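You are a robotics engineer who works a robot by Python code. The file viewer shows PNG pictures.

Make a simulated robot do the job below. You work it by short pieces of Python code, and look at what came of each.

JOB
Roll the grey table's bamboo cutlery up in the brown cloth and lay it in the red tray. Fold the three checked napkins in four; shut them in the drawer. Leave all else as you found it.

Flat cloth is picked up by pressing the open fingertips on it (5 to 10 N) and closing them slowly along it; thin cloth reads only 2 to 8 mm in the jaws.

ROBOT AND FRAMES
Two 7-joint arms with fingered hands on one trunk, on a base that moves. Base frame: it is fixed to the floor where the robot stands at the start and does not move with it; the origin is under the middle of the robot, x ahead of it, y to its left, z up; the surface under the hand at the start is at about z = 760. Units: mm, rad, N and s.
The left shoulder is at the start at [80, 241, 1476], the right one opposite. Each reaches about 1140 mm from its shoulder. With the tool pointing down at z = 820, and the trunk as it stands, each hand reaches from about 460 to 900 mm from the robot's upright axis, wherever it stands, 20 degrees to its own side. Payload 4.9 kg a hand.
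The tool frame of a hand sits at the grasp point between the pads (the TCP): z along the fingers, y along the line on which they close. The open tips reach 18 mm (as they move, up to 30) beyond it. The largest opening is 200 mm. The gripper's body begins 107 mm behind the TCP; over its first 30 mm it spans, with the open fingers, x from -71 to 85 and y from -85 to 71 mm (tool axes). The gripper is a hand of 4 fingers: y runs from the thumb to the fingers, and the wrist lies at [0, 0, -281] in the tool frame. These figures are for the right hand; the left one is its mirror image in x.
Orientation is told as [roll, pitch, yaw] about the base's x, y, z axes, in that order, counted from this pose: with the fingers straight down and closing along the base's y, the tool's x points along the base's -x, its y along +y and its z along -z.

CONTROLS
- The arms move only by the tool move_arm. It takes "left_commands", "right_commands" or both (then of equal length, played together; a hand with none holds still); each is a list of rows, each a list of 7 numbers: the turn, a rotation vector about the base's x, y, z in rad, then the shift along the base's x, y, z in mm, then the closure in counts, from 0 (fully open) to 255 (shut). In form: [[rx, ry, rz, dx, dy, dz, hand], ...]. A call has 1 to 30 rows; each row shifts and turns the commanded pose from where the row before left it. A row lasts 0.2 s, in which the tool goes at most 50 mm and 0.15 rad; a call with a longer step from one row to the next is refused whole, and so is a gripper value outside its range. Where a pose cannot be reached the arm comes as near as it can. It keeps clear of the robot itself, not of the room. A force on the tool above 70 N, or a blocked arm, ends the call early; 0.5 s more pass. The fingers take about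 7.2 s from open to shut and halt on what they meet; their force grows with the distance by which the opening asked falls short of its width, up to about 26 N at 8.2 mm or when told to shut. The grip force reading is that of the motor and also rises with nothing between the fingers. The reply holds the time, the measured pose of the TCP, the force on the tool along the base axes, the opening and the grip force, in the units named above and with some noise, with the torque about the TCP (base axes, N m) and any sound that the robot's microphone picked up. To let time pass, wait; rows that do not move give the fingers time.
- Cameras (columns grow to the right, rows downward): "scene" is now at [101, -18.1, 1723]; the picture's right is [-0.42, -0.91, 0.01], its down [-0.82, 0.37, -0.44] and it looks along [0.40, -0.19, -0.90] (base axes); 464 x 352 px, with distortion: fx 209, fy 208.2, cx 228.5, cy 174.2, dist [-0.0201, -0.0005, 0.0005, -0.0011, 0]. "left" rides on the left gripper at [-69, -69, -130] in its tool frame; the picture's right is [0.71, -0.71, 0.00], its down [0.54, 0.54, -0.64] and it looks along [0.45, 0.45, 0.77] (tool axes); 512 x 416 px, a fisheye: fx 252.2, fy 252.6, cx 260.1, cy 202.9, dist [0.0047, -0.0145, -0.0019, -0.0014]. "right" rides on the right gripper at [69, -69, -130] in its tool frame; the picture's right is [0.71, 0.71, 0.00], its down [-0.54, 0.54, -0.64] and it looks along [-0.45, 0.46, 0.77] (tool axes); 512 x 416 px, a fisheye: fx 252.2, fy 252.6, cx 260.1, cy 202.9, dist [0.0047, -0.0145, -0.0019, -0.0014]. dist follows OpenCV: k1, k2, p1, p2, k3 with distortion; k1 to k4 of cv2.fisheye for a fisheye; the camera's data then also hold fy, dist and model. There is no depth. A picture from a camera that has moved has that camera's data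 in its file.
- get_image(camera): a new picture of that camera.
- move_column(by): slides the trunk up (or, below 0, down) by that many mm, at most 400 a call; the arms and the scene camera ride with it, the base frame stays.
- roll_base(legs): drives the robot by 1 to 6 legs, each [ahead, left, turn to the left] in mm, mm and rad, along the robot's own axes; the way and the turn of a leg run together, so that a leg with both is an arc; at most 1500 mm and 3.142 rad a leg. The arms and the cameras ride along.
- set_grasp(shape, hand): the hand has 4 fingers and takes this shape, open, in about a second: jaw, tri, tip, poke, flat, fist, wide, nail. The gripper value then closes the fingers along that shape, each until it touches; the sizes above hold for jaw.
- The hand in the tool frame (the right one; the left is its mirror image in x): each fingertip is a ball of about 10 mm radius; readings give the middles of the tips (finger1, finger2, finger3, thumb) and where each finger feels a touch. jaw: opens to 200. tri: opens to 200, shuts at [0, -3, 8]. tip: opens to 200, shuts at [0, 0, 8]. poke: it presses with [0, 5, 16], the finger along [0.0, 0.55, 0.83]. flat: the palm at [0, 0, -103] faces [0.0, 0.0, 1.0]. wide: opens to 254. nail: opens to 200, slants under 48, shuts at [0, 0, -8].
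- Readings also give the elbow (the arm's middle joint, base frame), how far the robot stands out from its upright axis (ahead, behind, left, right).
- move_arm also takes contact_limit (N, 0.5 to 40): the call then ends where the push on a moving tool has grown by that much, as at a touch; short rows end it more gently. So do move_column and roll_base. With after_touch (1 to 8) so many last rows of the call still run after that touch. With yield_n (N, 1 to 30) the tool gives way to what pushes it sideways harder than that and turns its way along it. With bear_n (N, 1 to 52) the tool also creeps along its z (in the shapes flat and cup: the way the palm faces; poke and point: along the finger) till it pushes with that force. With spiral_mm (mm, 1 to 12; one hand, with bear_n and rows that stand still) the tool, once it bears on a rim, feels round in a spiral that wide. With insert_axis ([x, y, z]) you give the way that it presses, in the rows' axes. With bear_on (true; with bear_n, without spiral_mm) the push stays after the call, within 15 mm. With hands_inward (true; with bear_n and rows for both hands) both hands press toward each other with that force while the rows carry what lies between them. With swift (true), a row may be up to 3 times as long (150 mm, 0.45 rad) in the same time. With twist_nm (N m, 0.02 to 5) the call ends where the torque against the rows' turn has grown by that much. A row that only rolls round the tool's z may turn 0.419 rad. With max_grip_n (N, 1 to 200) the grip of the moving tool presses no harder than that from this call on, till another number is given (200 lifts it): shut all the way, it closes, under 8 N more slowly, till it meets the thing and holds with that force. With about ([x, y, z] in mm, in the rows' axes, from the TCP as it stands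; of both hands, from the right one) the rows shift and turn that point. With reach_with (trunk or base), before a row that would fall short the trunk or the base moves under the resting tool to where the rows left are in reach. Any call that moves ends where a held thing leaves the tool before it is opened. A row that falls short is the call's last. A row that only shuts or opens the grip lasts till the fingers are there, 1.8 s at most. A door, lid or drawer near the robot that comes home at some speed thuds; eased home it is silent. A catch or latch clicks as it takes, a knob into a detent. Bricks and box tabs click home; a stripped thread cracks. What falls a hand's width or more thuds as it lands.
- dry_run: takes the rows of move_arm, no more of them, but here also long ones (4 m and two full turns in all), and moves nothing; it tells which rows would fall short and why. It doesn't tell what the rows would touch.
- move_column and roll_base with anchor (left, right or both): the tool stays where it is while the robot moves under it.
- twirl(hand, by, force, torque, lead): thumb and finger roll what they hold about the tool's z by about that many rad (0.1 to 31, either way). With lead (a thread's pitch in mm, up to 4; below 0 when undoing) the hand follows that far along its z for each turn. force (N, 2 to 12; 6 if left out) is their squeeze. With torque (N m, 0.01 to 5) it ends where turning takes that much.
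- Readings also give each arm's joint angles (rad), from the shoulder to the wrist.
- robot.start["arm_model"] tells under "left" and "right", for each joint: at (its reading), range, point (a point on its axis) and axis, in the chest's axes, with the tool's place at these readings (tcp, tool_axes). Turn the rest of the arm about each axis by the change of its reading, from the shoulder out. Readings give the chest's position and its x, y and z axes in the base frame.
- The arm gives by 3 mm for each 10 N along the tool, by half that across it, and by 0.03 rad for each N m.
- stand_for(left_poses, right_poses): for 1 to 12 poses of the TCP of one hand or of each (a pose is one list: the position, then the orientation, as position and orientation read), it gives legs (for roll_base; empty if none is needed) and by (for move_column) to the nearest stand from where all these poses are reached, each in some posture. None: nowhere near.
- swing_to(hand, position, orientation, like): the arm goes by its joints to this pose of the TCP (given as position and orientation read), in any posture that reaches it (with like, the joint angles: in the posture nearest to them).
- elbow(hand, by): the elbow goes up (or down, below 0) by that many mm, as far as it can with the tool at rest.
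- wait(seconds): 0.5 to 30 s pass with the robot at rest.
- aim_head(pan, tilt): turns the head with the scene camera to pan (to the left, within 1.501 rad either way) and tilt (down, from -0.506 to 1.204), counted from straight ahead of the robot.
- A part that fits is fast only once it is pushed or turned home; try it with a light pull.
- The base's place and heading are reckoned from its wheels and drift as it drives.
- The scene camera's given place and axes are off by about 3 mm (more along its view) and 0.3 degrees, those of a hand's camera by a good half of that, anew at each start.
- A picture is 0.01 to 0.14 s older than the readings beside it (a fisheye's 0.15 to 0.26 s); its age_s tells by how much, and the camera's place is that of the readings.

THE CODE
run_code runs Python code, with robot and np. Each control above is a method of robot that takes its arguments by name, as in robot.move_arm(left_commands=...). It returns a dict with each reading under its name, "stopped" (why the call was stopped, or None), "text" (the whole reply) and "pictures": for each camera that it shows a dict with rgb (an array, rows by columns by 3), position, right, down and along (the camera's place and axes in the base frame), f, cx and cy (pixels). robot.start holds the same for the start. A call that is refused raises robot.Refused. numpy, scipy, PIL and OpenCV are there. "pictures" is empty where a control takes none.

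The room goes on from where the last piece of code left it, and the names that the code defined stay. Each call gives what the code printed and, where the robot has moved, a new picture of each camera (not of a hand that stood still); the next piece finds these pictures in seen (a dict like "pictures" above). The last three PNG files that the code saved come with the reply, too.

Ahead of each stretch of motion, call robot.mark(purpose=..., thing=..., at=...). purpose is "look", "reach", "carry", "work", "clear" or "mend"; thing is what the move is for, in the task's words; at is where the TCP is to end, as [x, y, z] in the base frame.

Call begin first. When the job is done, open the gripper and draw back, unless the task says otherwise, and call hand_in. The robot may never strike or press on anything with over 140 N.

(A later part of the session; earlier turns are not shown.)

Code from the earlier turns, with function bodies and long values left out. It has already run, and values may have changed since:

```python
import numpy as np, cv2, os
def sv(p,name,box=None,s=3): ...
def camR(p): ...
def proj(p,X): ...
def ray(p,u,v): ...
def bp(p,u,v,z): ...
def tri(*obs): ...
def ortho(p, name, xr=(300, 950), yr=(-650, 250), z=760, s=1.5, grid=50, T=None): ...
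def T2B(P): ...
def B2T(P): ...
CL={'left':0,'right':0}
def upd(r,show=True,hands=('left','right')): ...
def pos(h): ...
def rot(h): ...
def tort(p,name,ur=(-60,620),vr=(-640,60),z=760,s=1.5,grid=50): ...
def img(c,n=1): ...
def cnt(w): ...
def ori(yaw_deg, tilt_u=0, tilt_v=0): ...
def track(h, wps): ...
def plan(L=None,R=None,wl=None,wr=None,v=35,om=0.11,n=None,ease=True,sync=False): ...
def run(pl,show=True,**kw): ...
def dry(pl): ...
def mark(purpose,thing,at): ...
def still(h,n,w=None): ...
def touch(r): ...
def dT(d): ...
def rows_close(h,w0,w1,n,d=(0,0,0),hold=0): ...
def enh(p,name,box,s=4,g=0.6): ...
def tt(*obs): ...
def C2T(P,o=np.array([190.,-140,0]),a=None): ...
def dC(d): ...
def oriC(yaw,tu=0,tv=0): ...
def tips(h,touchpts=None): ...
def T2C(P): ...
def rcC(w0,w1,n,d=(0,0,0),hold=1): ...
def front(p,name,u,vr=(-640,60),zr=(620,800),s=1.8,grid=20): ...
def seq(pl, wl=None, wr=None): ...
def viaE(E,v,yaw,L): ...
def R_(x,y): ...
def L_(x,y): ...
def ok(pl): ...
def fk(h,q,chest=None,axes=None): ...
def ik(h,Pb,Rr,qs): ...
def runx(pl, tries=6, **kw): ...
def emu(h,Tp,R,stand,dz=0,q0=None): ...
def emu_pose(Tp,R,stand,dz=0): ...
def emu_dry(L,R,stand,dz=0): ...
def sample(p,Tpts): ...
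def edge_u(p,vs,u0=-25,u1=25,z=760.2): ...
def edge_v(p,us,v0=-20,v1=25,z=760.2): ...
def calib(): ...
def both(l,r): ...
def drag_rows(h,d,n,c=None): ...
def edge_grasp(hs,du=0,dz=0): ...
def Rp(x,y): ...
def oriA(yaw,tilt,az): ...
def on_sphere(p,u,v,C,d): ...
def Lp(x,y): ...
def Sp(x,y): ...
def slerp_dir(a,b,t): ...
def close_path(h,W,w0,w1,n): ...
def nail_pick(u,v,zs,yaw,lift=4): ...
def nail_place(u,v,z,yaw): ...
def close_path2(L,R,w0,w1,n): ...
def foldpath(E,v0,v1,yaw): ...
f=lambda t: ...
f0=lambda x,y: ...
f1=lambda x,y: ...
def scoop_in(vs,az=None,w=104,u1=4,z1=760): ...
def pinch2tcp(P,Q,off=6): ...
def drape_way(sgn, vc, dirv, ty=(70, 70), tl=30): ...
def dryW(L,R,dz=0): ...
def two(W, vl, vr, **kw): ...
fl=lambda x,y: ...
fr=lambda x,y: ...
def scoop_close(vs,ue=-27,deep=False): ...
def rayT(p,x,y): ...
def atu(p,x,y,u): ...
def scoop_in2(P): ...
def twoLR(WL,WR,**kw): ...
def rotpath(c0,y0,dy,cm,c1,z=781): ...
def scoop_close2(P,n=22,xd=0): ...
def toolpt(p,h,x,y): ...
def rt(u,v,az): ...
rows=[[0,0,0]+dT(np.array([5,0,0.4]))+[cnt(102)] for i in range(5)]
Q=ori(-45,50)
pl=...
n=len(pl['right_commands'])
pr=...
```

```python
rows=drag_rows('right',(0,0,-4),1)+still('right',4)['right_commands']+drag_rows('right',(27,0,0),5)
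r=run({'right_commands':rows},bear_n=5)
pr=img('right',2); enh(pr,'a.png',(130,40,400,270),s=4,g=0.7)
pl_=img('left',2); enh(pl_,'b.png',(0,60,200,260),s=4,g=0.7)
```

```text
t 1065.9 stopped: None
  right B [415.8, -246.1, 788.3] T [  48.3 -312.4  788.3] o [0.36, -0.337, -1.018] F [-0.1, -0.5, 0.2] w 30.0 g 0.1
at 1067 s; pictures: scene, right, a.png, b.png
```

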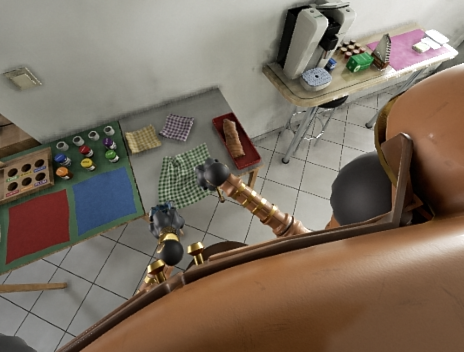

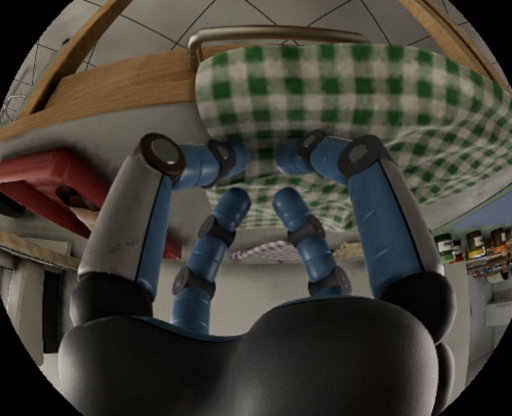

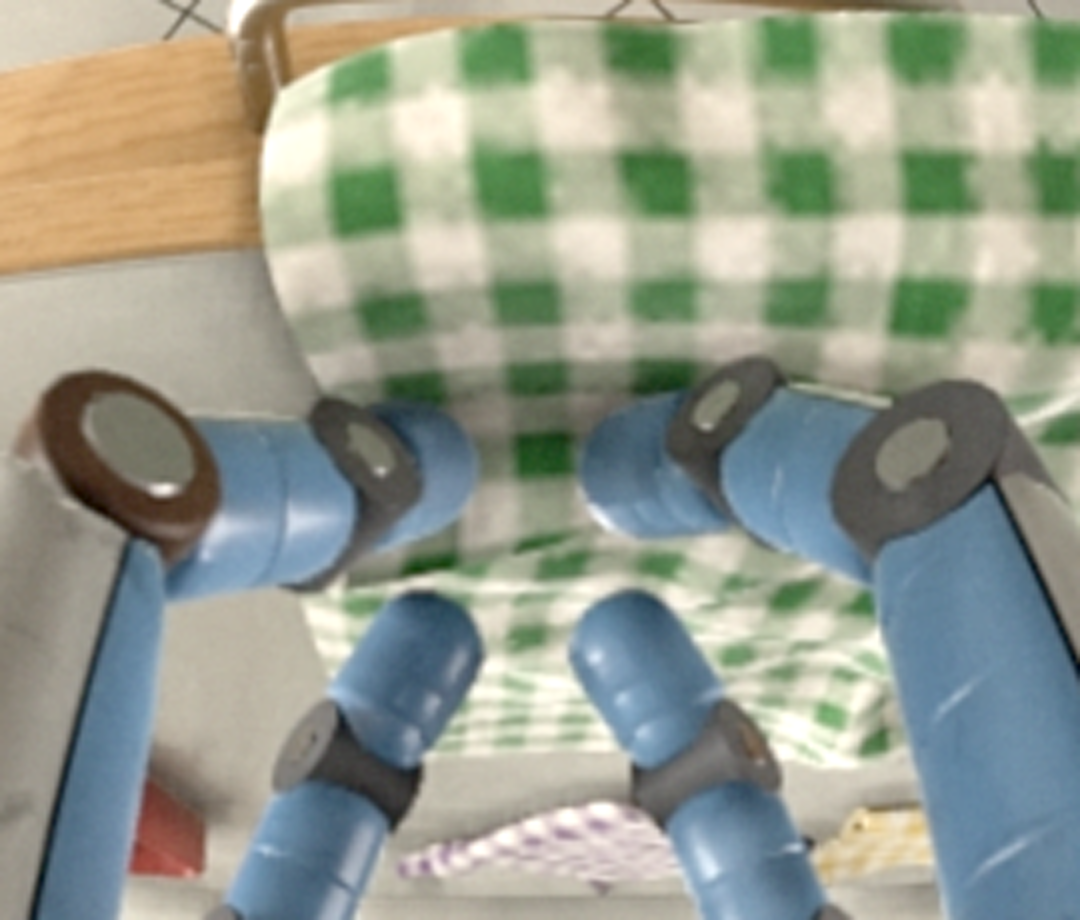

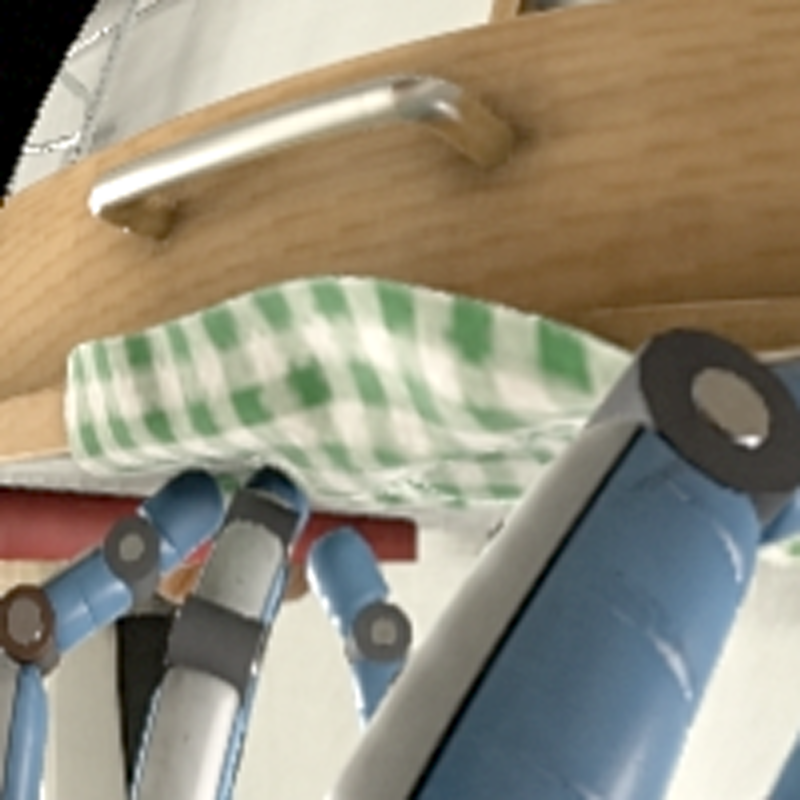

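```python
Q=ori(-45,50); vR=-320
pl=plan(R=[([44,-313,808],ori(-45,29)),([-12,-317,828],ori(-45,35)),([-52,vR,806],ori(-45,45)),([-50,vR,756],Q),([-26,vR,752],Q)],wr=108,v=14,om=0.08)
for i in range(2): pl['right_commands'][i][6]=CL['right']
print(len(pl['right_commands']))
if ok(pl):
    mark('mend','green napkin',[-26,vR,752])
    r=run(pl)
    pr=img('right',2); pl_=img('left',2)
    enh(pr,'a.png',(100,40,420,300),s=3,g=0.8)
```

```text
17
dry: 17 every row is in reach
right fingertips at the last pose, as now bent (base frame): [[339.0, -223.0, 733.0], [362.0, -227.0, 760.0], [356.0, -262.0, 760.0], [334.0, -258.0, 732.0]]
t 1070.5 stopped: None
  right B [341.2, -241.7, 751.1] T [ -25.9 -321.   751.1] o [0.698, -0.569, -1.168] F [0.2, -0.3, -1.3] w 107.2 g 0.0
at 1071 s; pictures: scene, right, a.png
```

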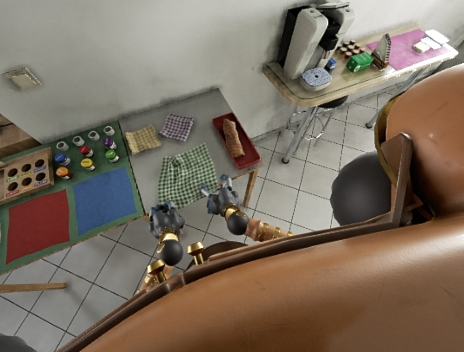

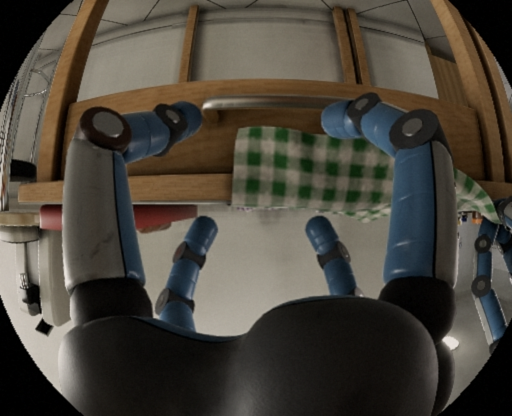

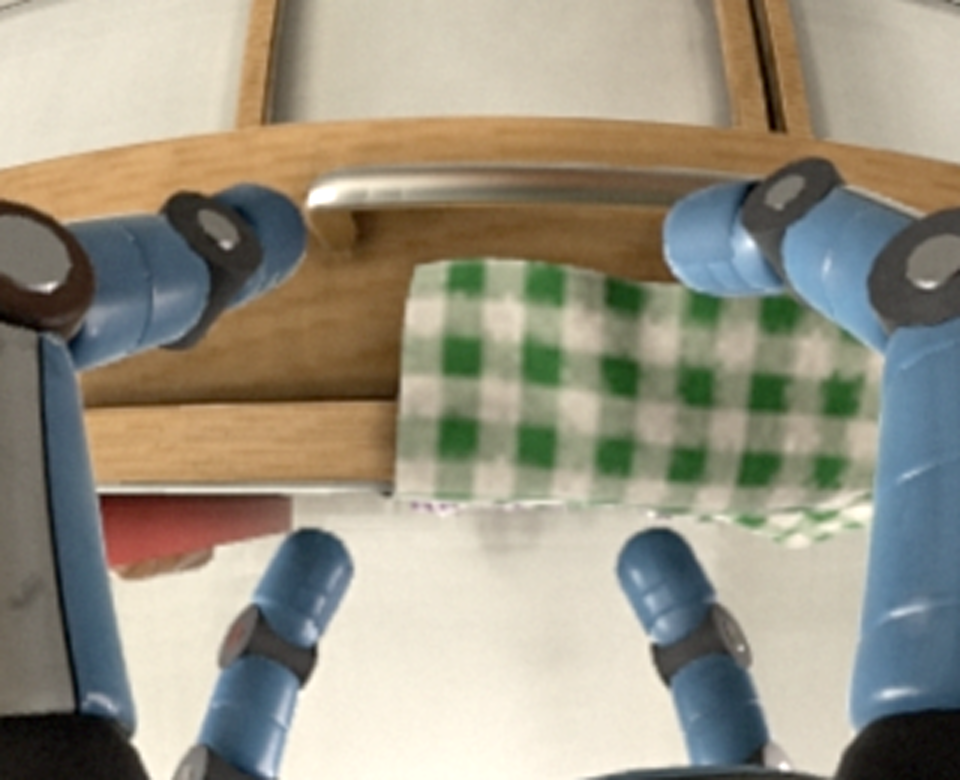

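```python
Q=ori(-45,50)
pl=plan(R=[([-48,-321,768],Q),([-45,-318,812],ori(-45,42)),([50,-297,835],ori(-45,17)),([130,-288,805],ori(-45,1)),([134,-288,787],ori(-45,0))],wr=108,v=22,om=0.11)
print(len(pl['right_commands']))
if ok(pl):
    mark('mend','green napkin',[134,-288,782])
    r=run(pl)
    rows=drag_rows('right',(0,0,-3),1)+still('right',4)['right_commands']+drag_rows('right',(27,0,0),5)
    r=run({'right_commands':rows},bear_n=6)
    pr=img('right',2); pl_=img('left',2); ps=img('scene',4)
    enh(pl_,'b.png',(0,60,200,260),s=4,g=0.7)
    tort(ps,'c.png',ur=(-60,420),vr=(-500,20),z=764,s=1.9,grid=50)
```

```text
15
dry: 15 every row is in reach
right fingertips at the last pose, as now bent (base frame): [[468.0, -185.0, 779.0], [556.0, -201.0, 779.0], [541.0, -288.0, 780.0], [452.0, -273.0, 779.0]]
t 1073.9 stopped: None
  right B [505.2, -236.6, 786.7] T [ 134.7 -287.7  786.7] o [0.003, -0.007, -0.962] F [1.3, -1.1, -1.1] w 107.6 g 0.0
t 1076.4 stopped: None
  right B [530.9, -240.0, 780.0] T [ 160.6 -286.6  780. ] o [0.002, 0.002, -0.96] F [-0.8, -2.0, 5.3] w 108.2 g 0.1
at 1077 s; pictures: scene, right, b.png, c.png
```

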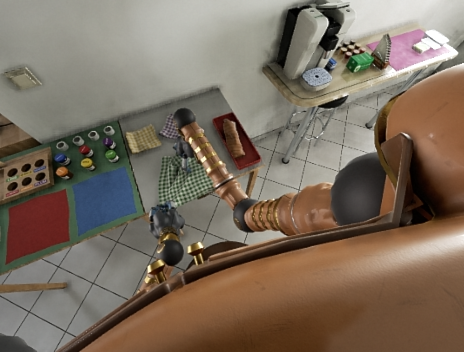

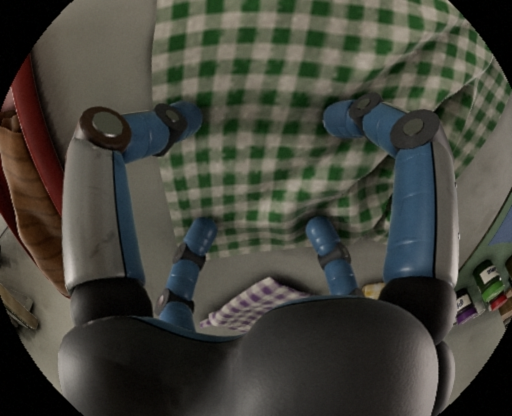

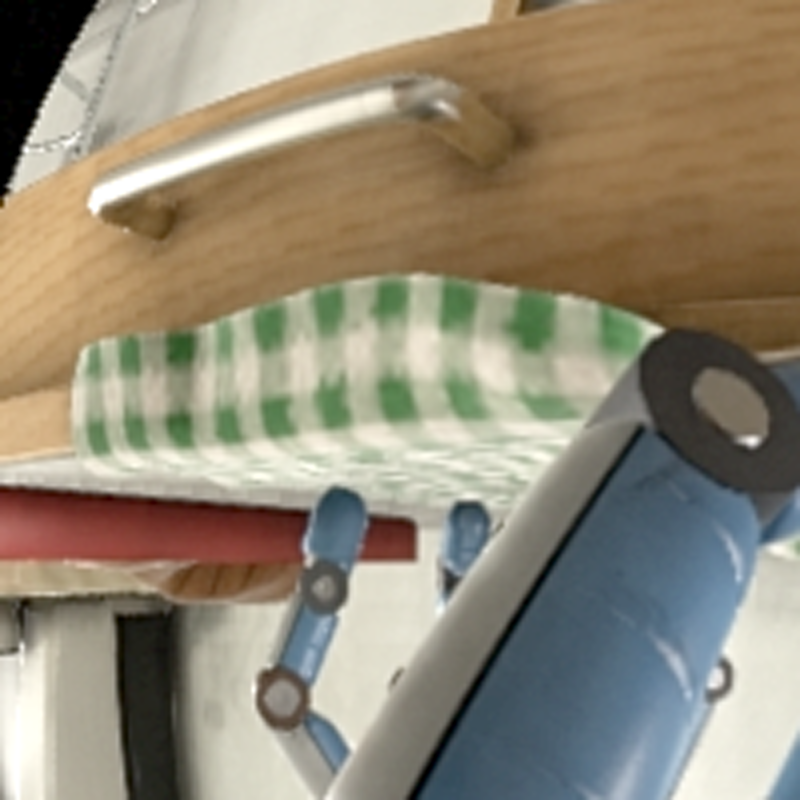

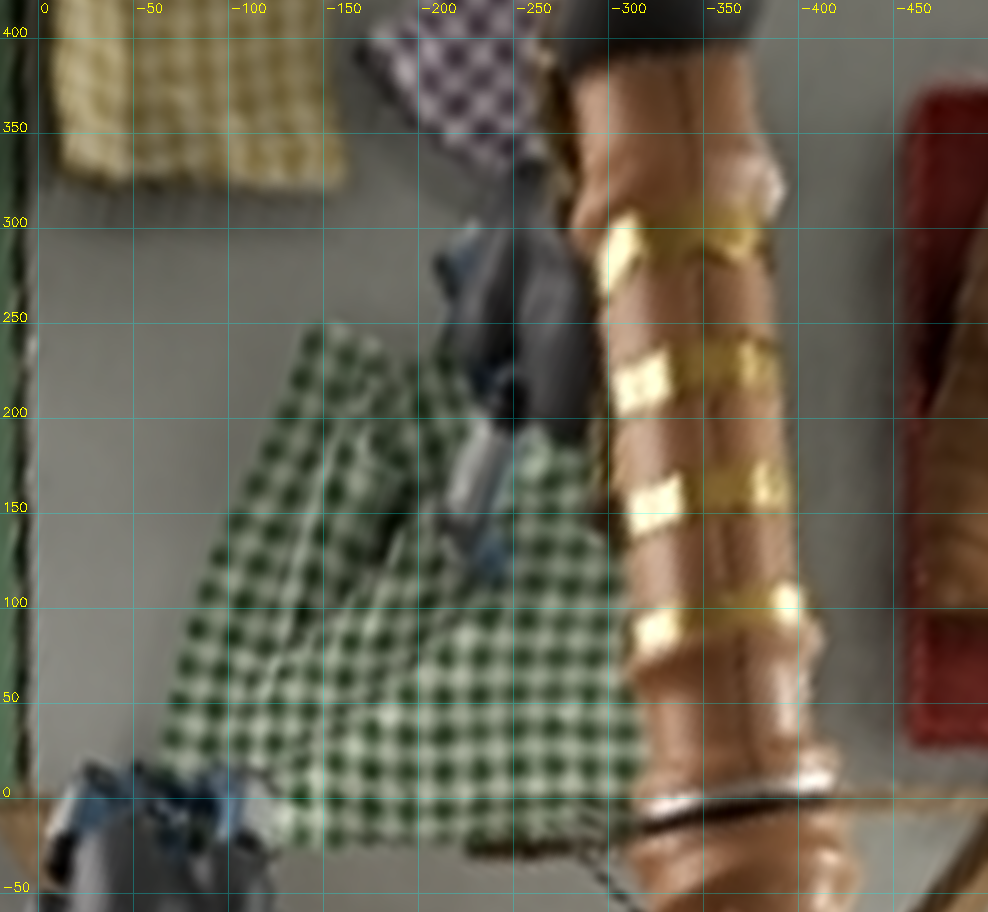

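```python
Q=ori(-45,50); vR=-319
pl=plan(R=[([155,-288,812],ori(-45,2)),([50,-302,838],ori(-45,20)),([-40,-316,818],ori(-45,41)),([-52,vR,785],ori(-45,48)),([-48,vR,756],Q),([-24,vR,753],Q),([22,vR,753],Q)],wr=108,v=20,om=0.1)
print(len(pl['right_commands']))
if ok(pl):
    mark('mend','green napkin',[22,vR,753])
    r=run(pl)
    pr=img('right',2); pl_=img('left',2)
    enh(pr,'a.png',(100,40,420,300),s=3,g=0.8)
    enh(pl_,'b.png',(0,60,200,260),s=4,g=0.7)
```

```text
21
dry: 21 every row is in reach
right fingertips at the last pose, as now bent (base frame): [[375.0, -200.0, 711.0], [431.0, -211.0, 780.0], [416.0, -301.0, 781.0], [358.0, -290.0, 711.0]]
t 1081.5 stopped: None
  right B [388.4, -249.1, 750.8] T [  21.8 -320.1  750.8] o [0.698, -0.576, -1.173] F [-0.3, -0.3, -1.1] w 108.2 g 0.1
at 1081 s; pictures: scene, right, a.png, b.png
```

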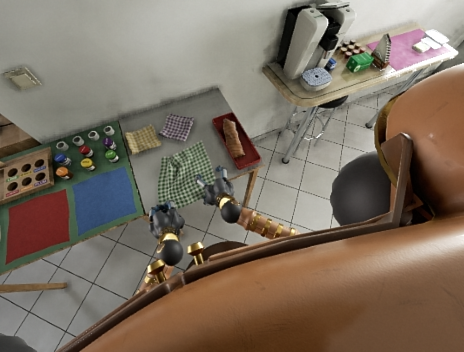

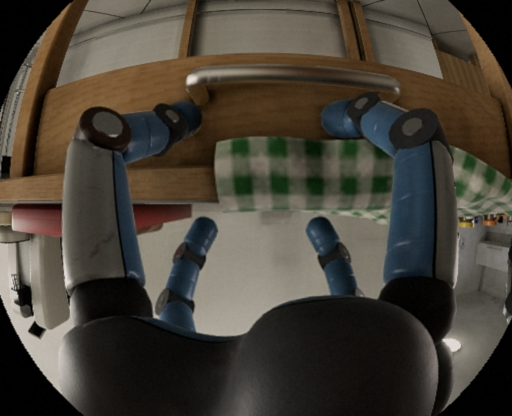

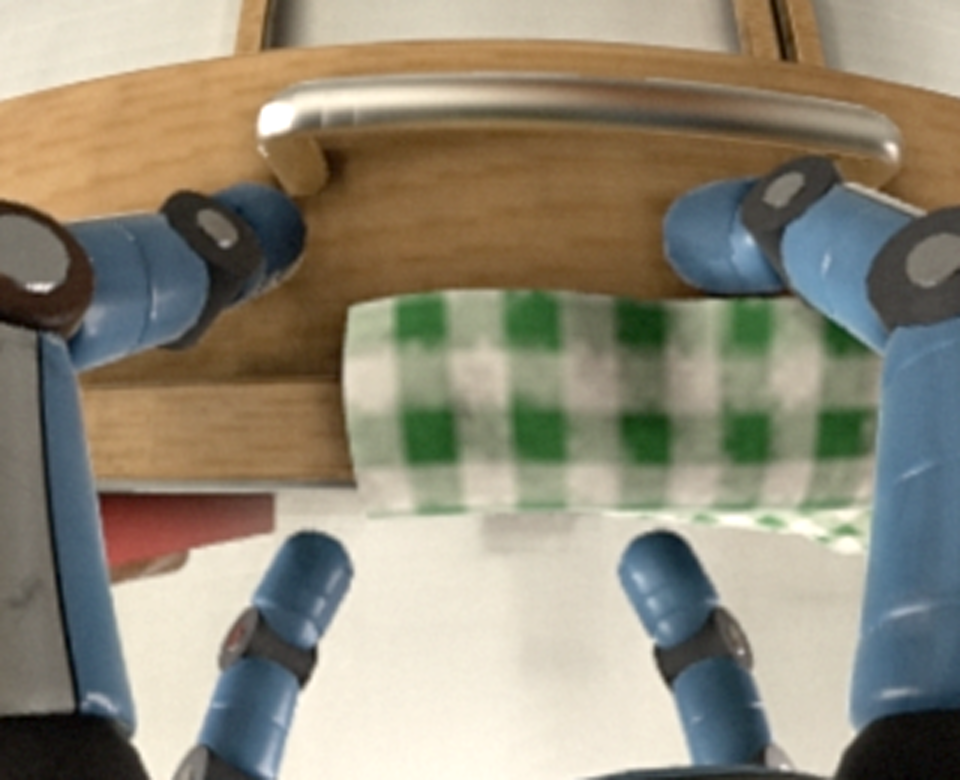

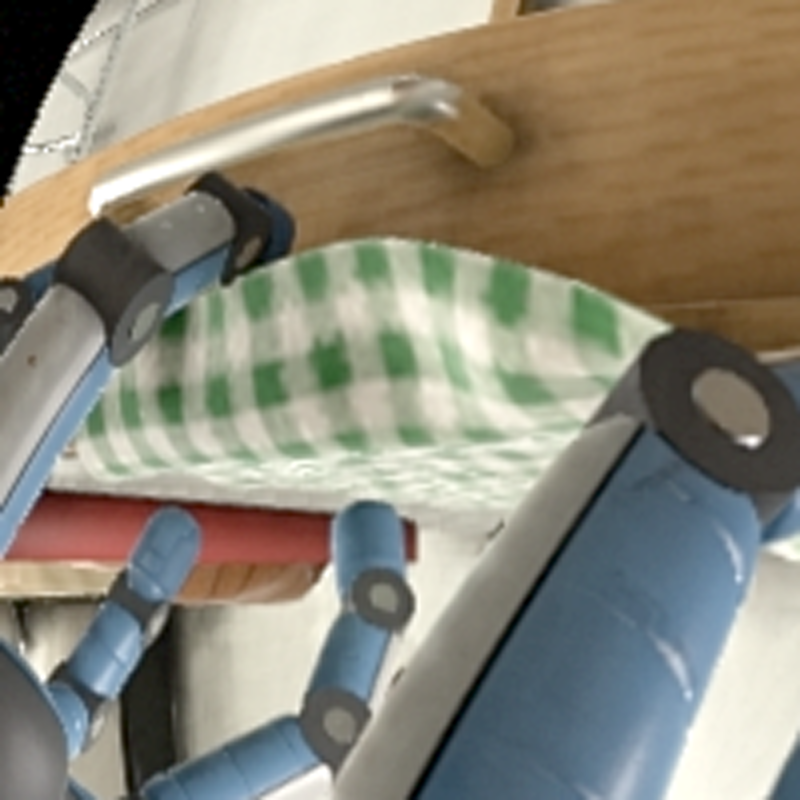

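```python
R_=lambda x,y:(pr,100+x/3,40+y/3); L_=lambda x,y:(pl_,x/4,60+y/4)
print(tt(R_(647,437),L_(172,400)),tt(R_(750,437),L_(218,398)),tt(R_(842,435),L_(268,383)))
print(tt(R_(752,322),L_(218,312)),tt(R_(848,330),L_(258,300)))
print(atu(pr,100+345/3,40+370/3,-15))
enh(pl_,'b.png',(20,90,110,160),s=11,g=0.7); enh(pr,'a.png',(290,90,400,170),s=9,g=0.7)
```

```text
(array([ -11.8, -291.4,  749.1]), array([1.2, 1.2])) (array([ -11.8, -272.5,  749.5]), array([0.6, 0.6])) (array([ -12.4, -254. ,  748.2]), array([1.1, 1.1]))
(array([ -15.1, -272.7,  729.6]), array([0.4, 0.4])) (array([ -18.3, -254.9,  730.2]), array([0.8, 0.8]))
[ -15.  -343.2  739.5]
at 1081 s; pictures: b.png, a.png
```

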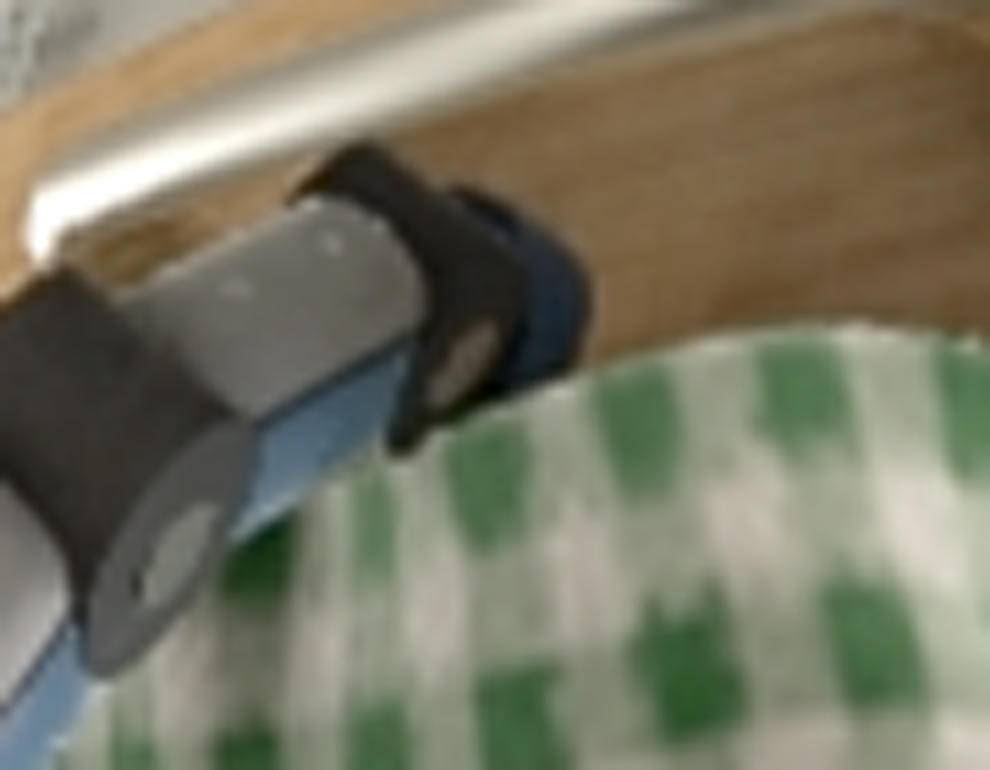

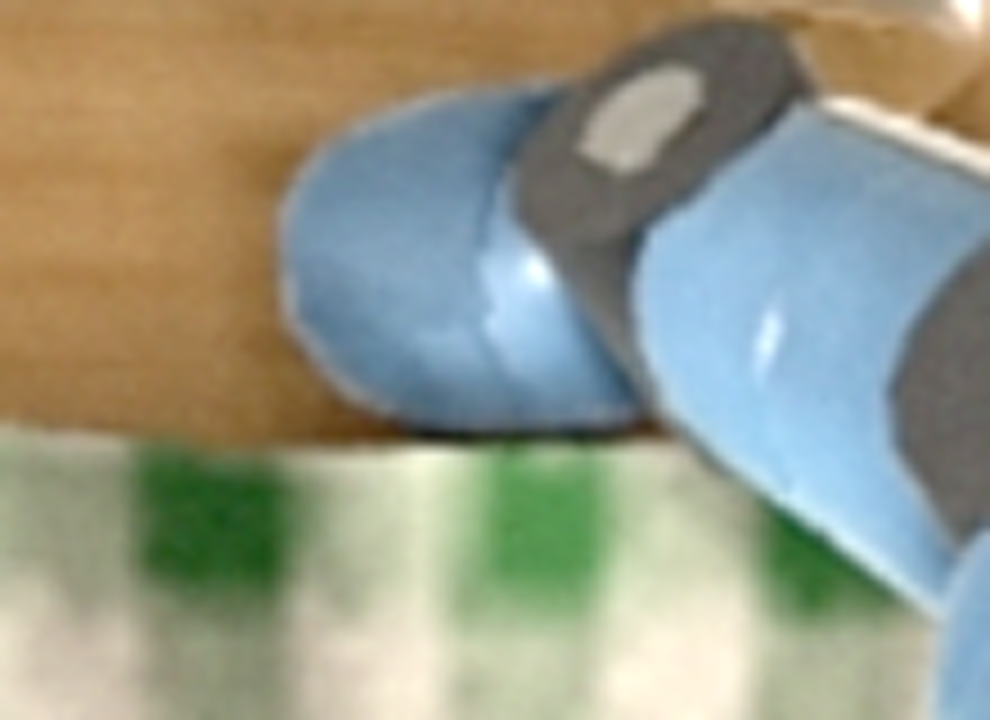

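```python
pl=scoop_close2({'right':(-319,-28,True)},n=21,xd=4)
if ok(pl):
    mark('mend','green napkin',[-28,-319,779])
    r=runx(pl,max_grip_n=12)
    pr=img('right',2); pl_=img('left',2)
    enh(pr,'a.png',(130,60,400,270),s=4,g=0.8)
    enh(pl_,'b.png',(0,60,400,270),s=2.6,g=0.8)
```

```text
dry: 22 every row is in reach
right fingertips at the last pose, as now bent (base frame): [[325.0, -191.0, 739.0], [382.0, -201.0, 808.0], [366.0, -290.0, 809.0], [309.0, -280.0, 739.0]]
t 1086.3 stopped: None
  right B [339.8, -239.4, 779.0] T [ -27.7 -318.9  779. ] o [0.7, -0.576, -1.175] F [1.6, 0.0, -3.4] w 27.4 g 12.4
at 1086 s; pictures: scene, right, a.png, b.png
```

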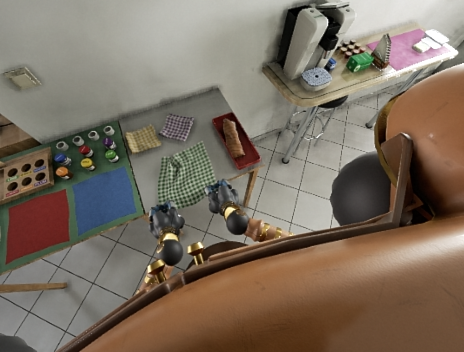

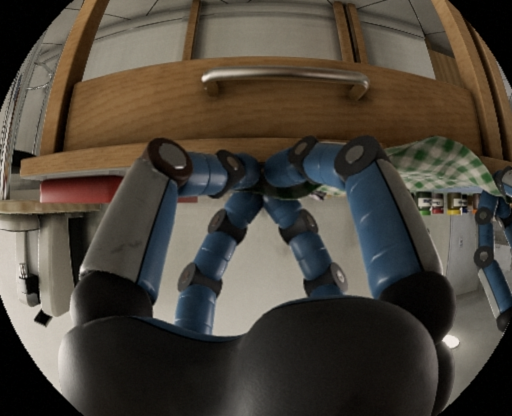

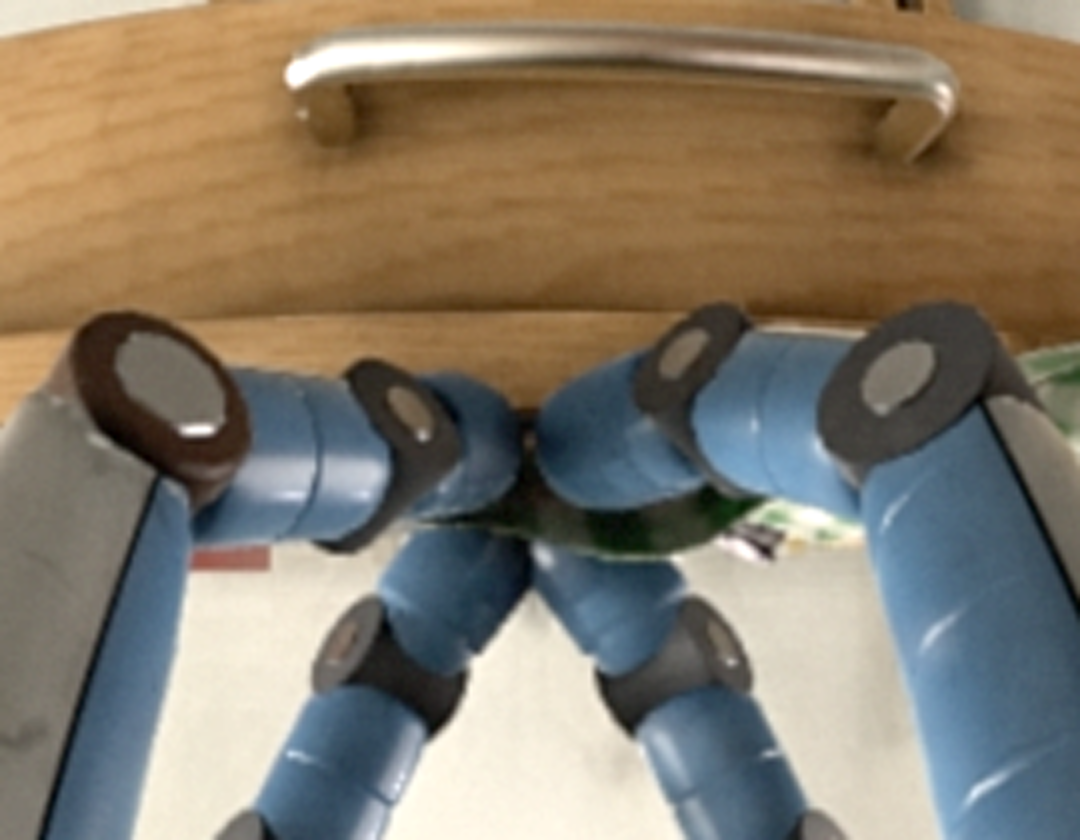

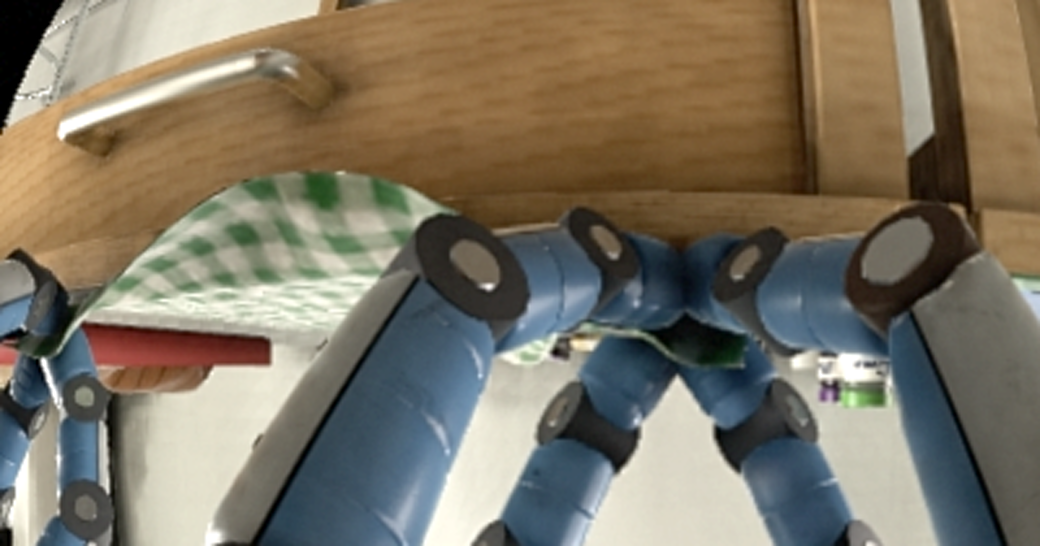

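```python
W=[(-16,815,45),(15,900,38),(48,1000,32),(55,1052,30)]
pl=two(W,[-80,-68,-56,-52],[-318,-312,-304,-300],v=24,om=0.08)
print(len(pl['left_commands']))
W2=[(80,1020,26),(130,975,18),(196,918,10)]
full=two(W+W2,[-80,-68,-56,-52,-52,-52,-52],[-318,-312,-304,-300,-300,-300,-300],v=24,om=0.08)
if ok(pl) and ok(full):
    mark('work','green napkin',[55,-52,1052])
    r=runx(pl)
    pl_=img('left',2); pr=img('right',2); ps=img('scene',4)
    enh(ps,'a.png',(100,100,260,250),s=6,g=0.8)
```

```text
14
dry: 14 every row is in reach
left fingertips at the last pose, as now bent (base frame): [[462.0, 5.0, 1043.0], [476.0, 1.0, 1052.0], [478.0, 15.0, 1052.0], [464.0, 20.0, 1042.0]]
right fingertips at the last pose, as now bent (base frame): [[417.0, -223.0, 1044.0], [434.0, -227.0, 1054.0], [431.0, -243.0, 1054.0], [416.0, -244.0, 1043.0]]
dry: 23 right hand would fall short: row 20 (row 20: the arm would meet the other arm; short by 13.0 mm and 0.017 rad; another posture of the arm reaches the last pose; with reach_with the robot looks for a place from which the rows are in reach)
left fingertips at the last pose, as now bent (base frame): [[598.0, -19.0, 911.0], [614.0, -23.0, 914.0], [616.0, -9.0, 914.0], [599.0, -3.0, 910.0]]
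right fingertips at the last pose, as now bent (base frame): [[554.0, -247.0, 914.0], [573.0, -252.0, 917.0], [569.0, -268.0, 917.0], [552.0, -268.0, 912.0]]
at 1086 s; pictures: scene
```

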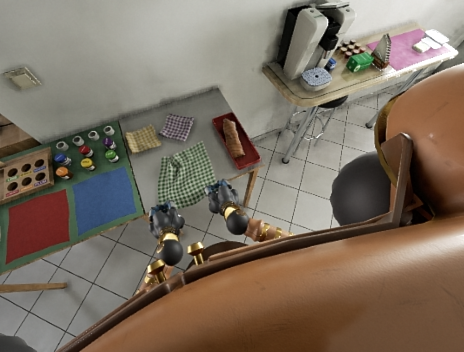

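```python
good=[]
for W2 in ([(80,1020,30),(130,975,28),(196,918,20)],[(80,1020,30),(130,975,24),(196,918,14)],[(80,1020,20),(130,975,8),(196,918,4)],[(80,1020,32),(130,975,32),(196,918,28)]):
    full=two(W+W2,[-80,-68,-56,-52,-52,-52,-52],[-318,-312,-304,-300,-300,-300,-300],v=20,om=0.08)
    r=robot.dry_run(**full); g='every row' in r['text']; print(W2,g)
    if g: good.append(W2)
if good:
    mark('work','green napkin',[55,-52,1052])
    r=runx(pl)
    pl_=img('left',2); pr=img('right',2); ps=img('scene',4)
    enh(ps,'a.png',(100,100,260,250),s=6,g=0.8)
```

```text
[(80, 1020, 30), (130, 975, 28), (196, 918, 20)] True
[(80, 1020, 30), (130, 975, 24), (196, 918, 14)] True
[(80, 1020, 20), (130, 975, 8), (196, 918, 4)] False
[(80, 1020, 32), (130, 975, 32), (196, 918, 28)] True
t 1093.2 stopped: None
  left B [467.5, 8.8, 1052.2] T [  55.4  -52.5 1052.2] o [0.389, 0.365, -2.456] F [0.7, -2.0, -1.1] w 16.2 g 12.3
  right B [424.2, -235.4, 1052.0] T [  54.7 -300.5 1052. ] o [0.386, -0.365, -1.03] F [-0.4, -0.5, -1.1] w 20.5 g 12.3
at 1094 s; pictures: scene, right, left, a.png
```

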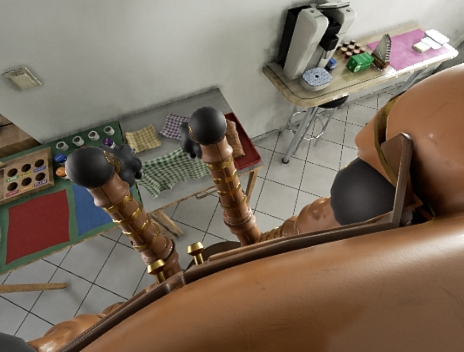

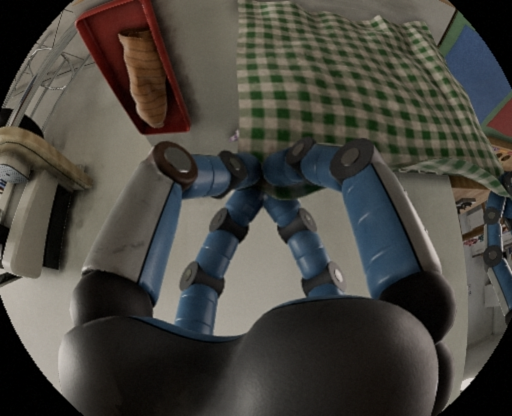

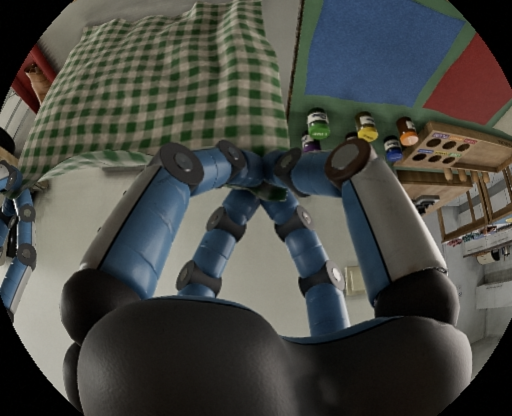

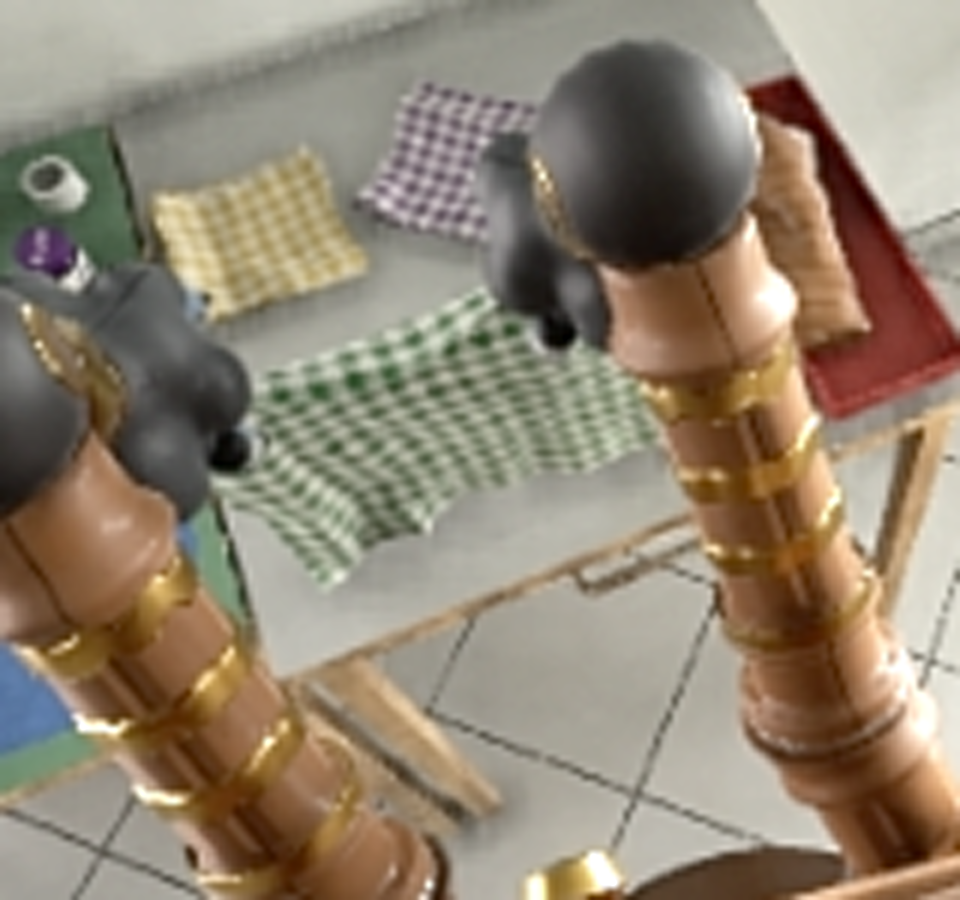

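```python
enh(pr,'a.png',(220,0,500,120),s=4,g=0.7); enh(pl_,'b.png',(50,0,330,120),s=4,g=0.7)
S_=lambda x,y:(ps,100+x/6,100+y/6)
print(tt((pr,424,22),S_(328,588)), tt((pr,378,16),S_(428,532)),tt((pl_,85,27),(pr,240,0)))
```

```text
(array([ 46.8, -54.1, 774.1]), array([1.2, 1.2])) (array([  57.3, -135.8,  780.6]), array([0.3, 0.3])) (array([  54.6, -328.6,  768.9]), array([3.4, 3.4]))
at 1094 s; pictures: a.png, b.png
```

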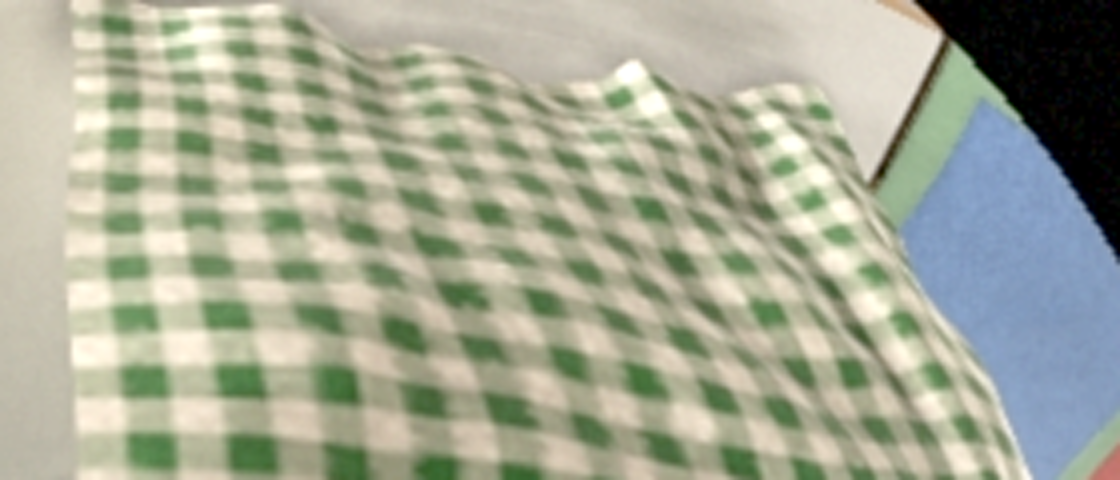

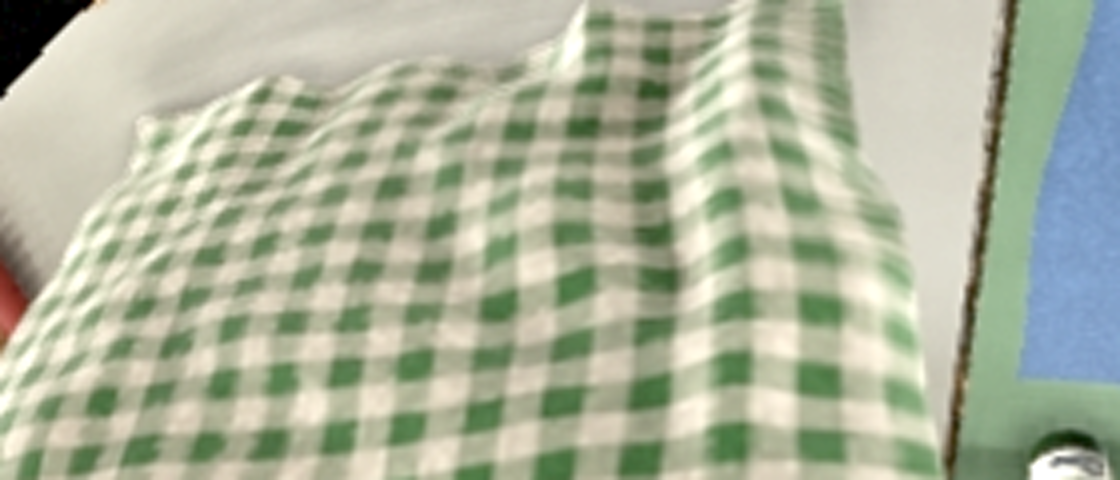

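```python
W2=[(84,1034,30),(135,988,24),(205,922,14)]
pl=two(W2,-52,-301,v=17,om=0.08)
if ok(pl):
    mark('work','green napkin',[205,-52,922])
    r=runx(pl)
    pl_=img('left',2); pr=img('right',2); ps=img('scene',4)
    tort(ps,'a.png',ur=(-30,420),vr=(-420,60),z=764,s=1.8,grid=50)
    tort(pl_,'b.png',ur=(0,300),vr=(-360,20),z=763,s=2.6,grid=50)
    tort(pr,'c.png',ur=(0,300),vr=(-360,20),z=763,s=2.6,grid=50)
```

```text
dry: 14 every row is in reach
left fingertips at the last pose, as now bent (base frame): [[607.0, -20.0, 916.0], [625.0, -25.0, 919.0], [625.0, -10.0, 919.0], [609.0, -5.0, 914.0]]
right fingertips at the last pose, as now bent (base frame): [[564.0, -249.0, 916.0], [583.0, -255.0, 920.0], [580.0, -269.0, 920.0], [563.0, -270.0, 914.0]]
t 1098.2 stopped: None
  left B [615.0, -15.9, 921.6] T [204.9 -51.4 921.6] o [0.174, 0.171, -2.513] F [3.3, -0.3, -1.4] w 16.2 g 11.7
  right B [572.7, -261.4, 921.4] T [ 205.5 -300.5  921.4] o [0.181, -0.173, -0.971] F [0.3, -2.3, -1.8] w 20.5 g 12.6
at 1098 s; pictures: scene, right, left, a.png, b.png, c.png
```

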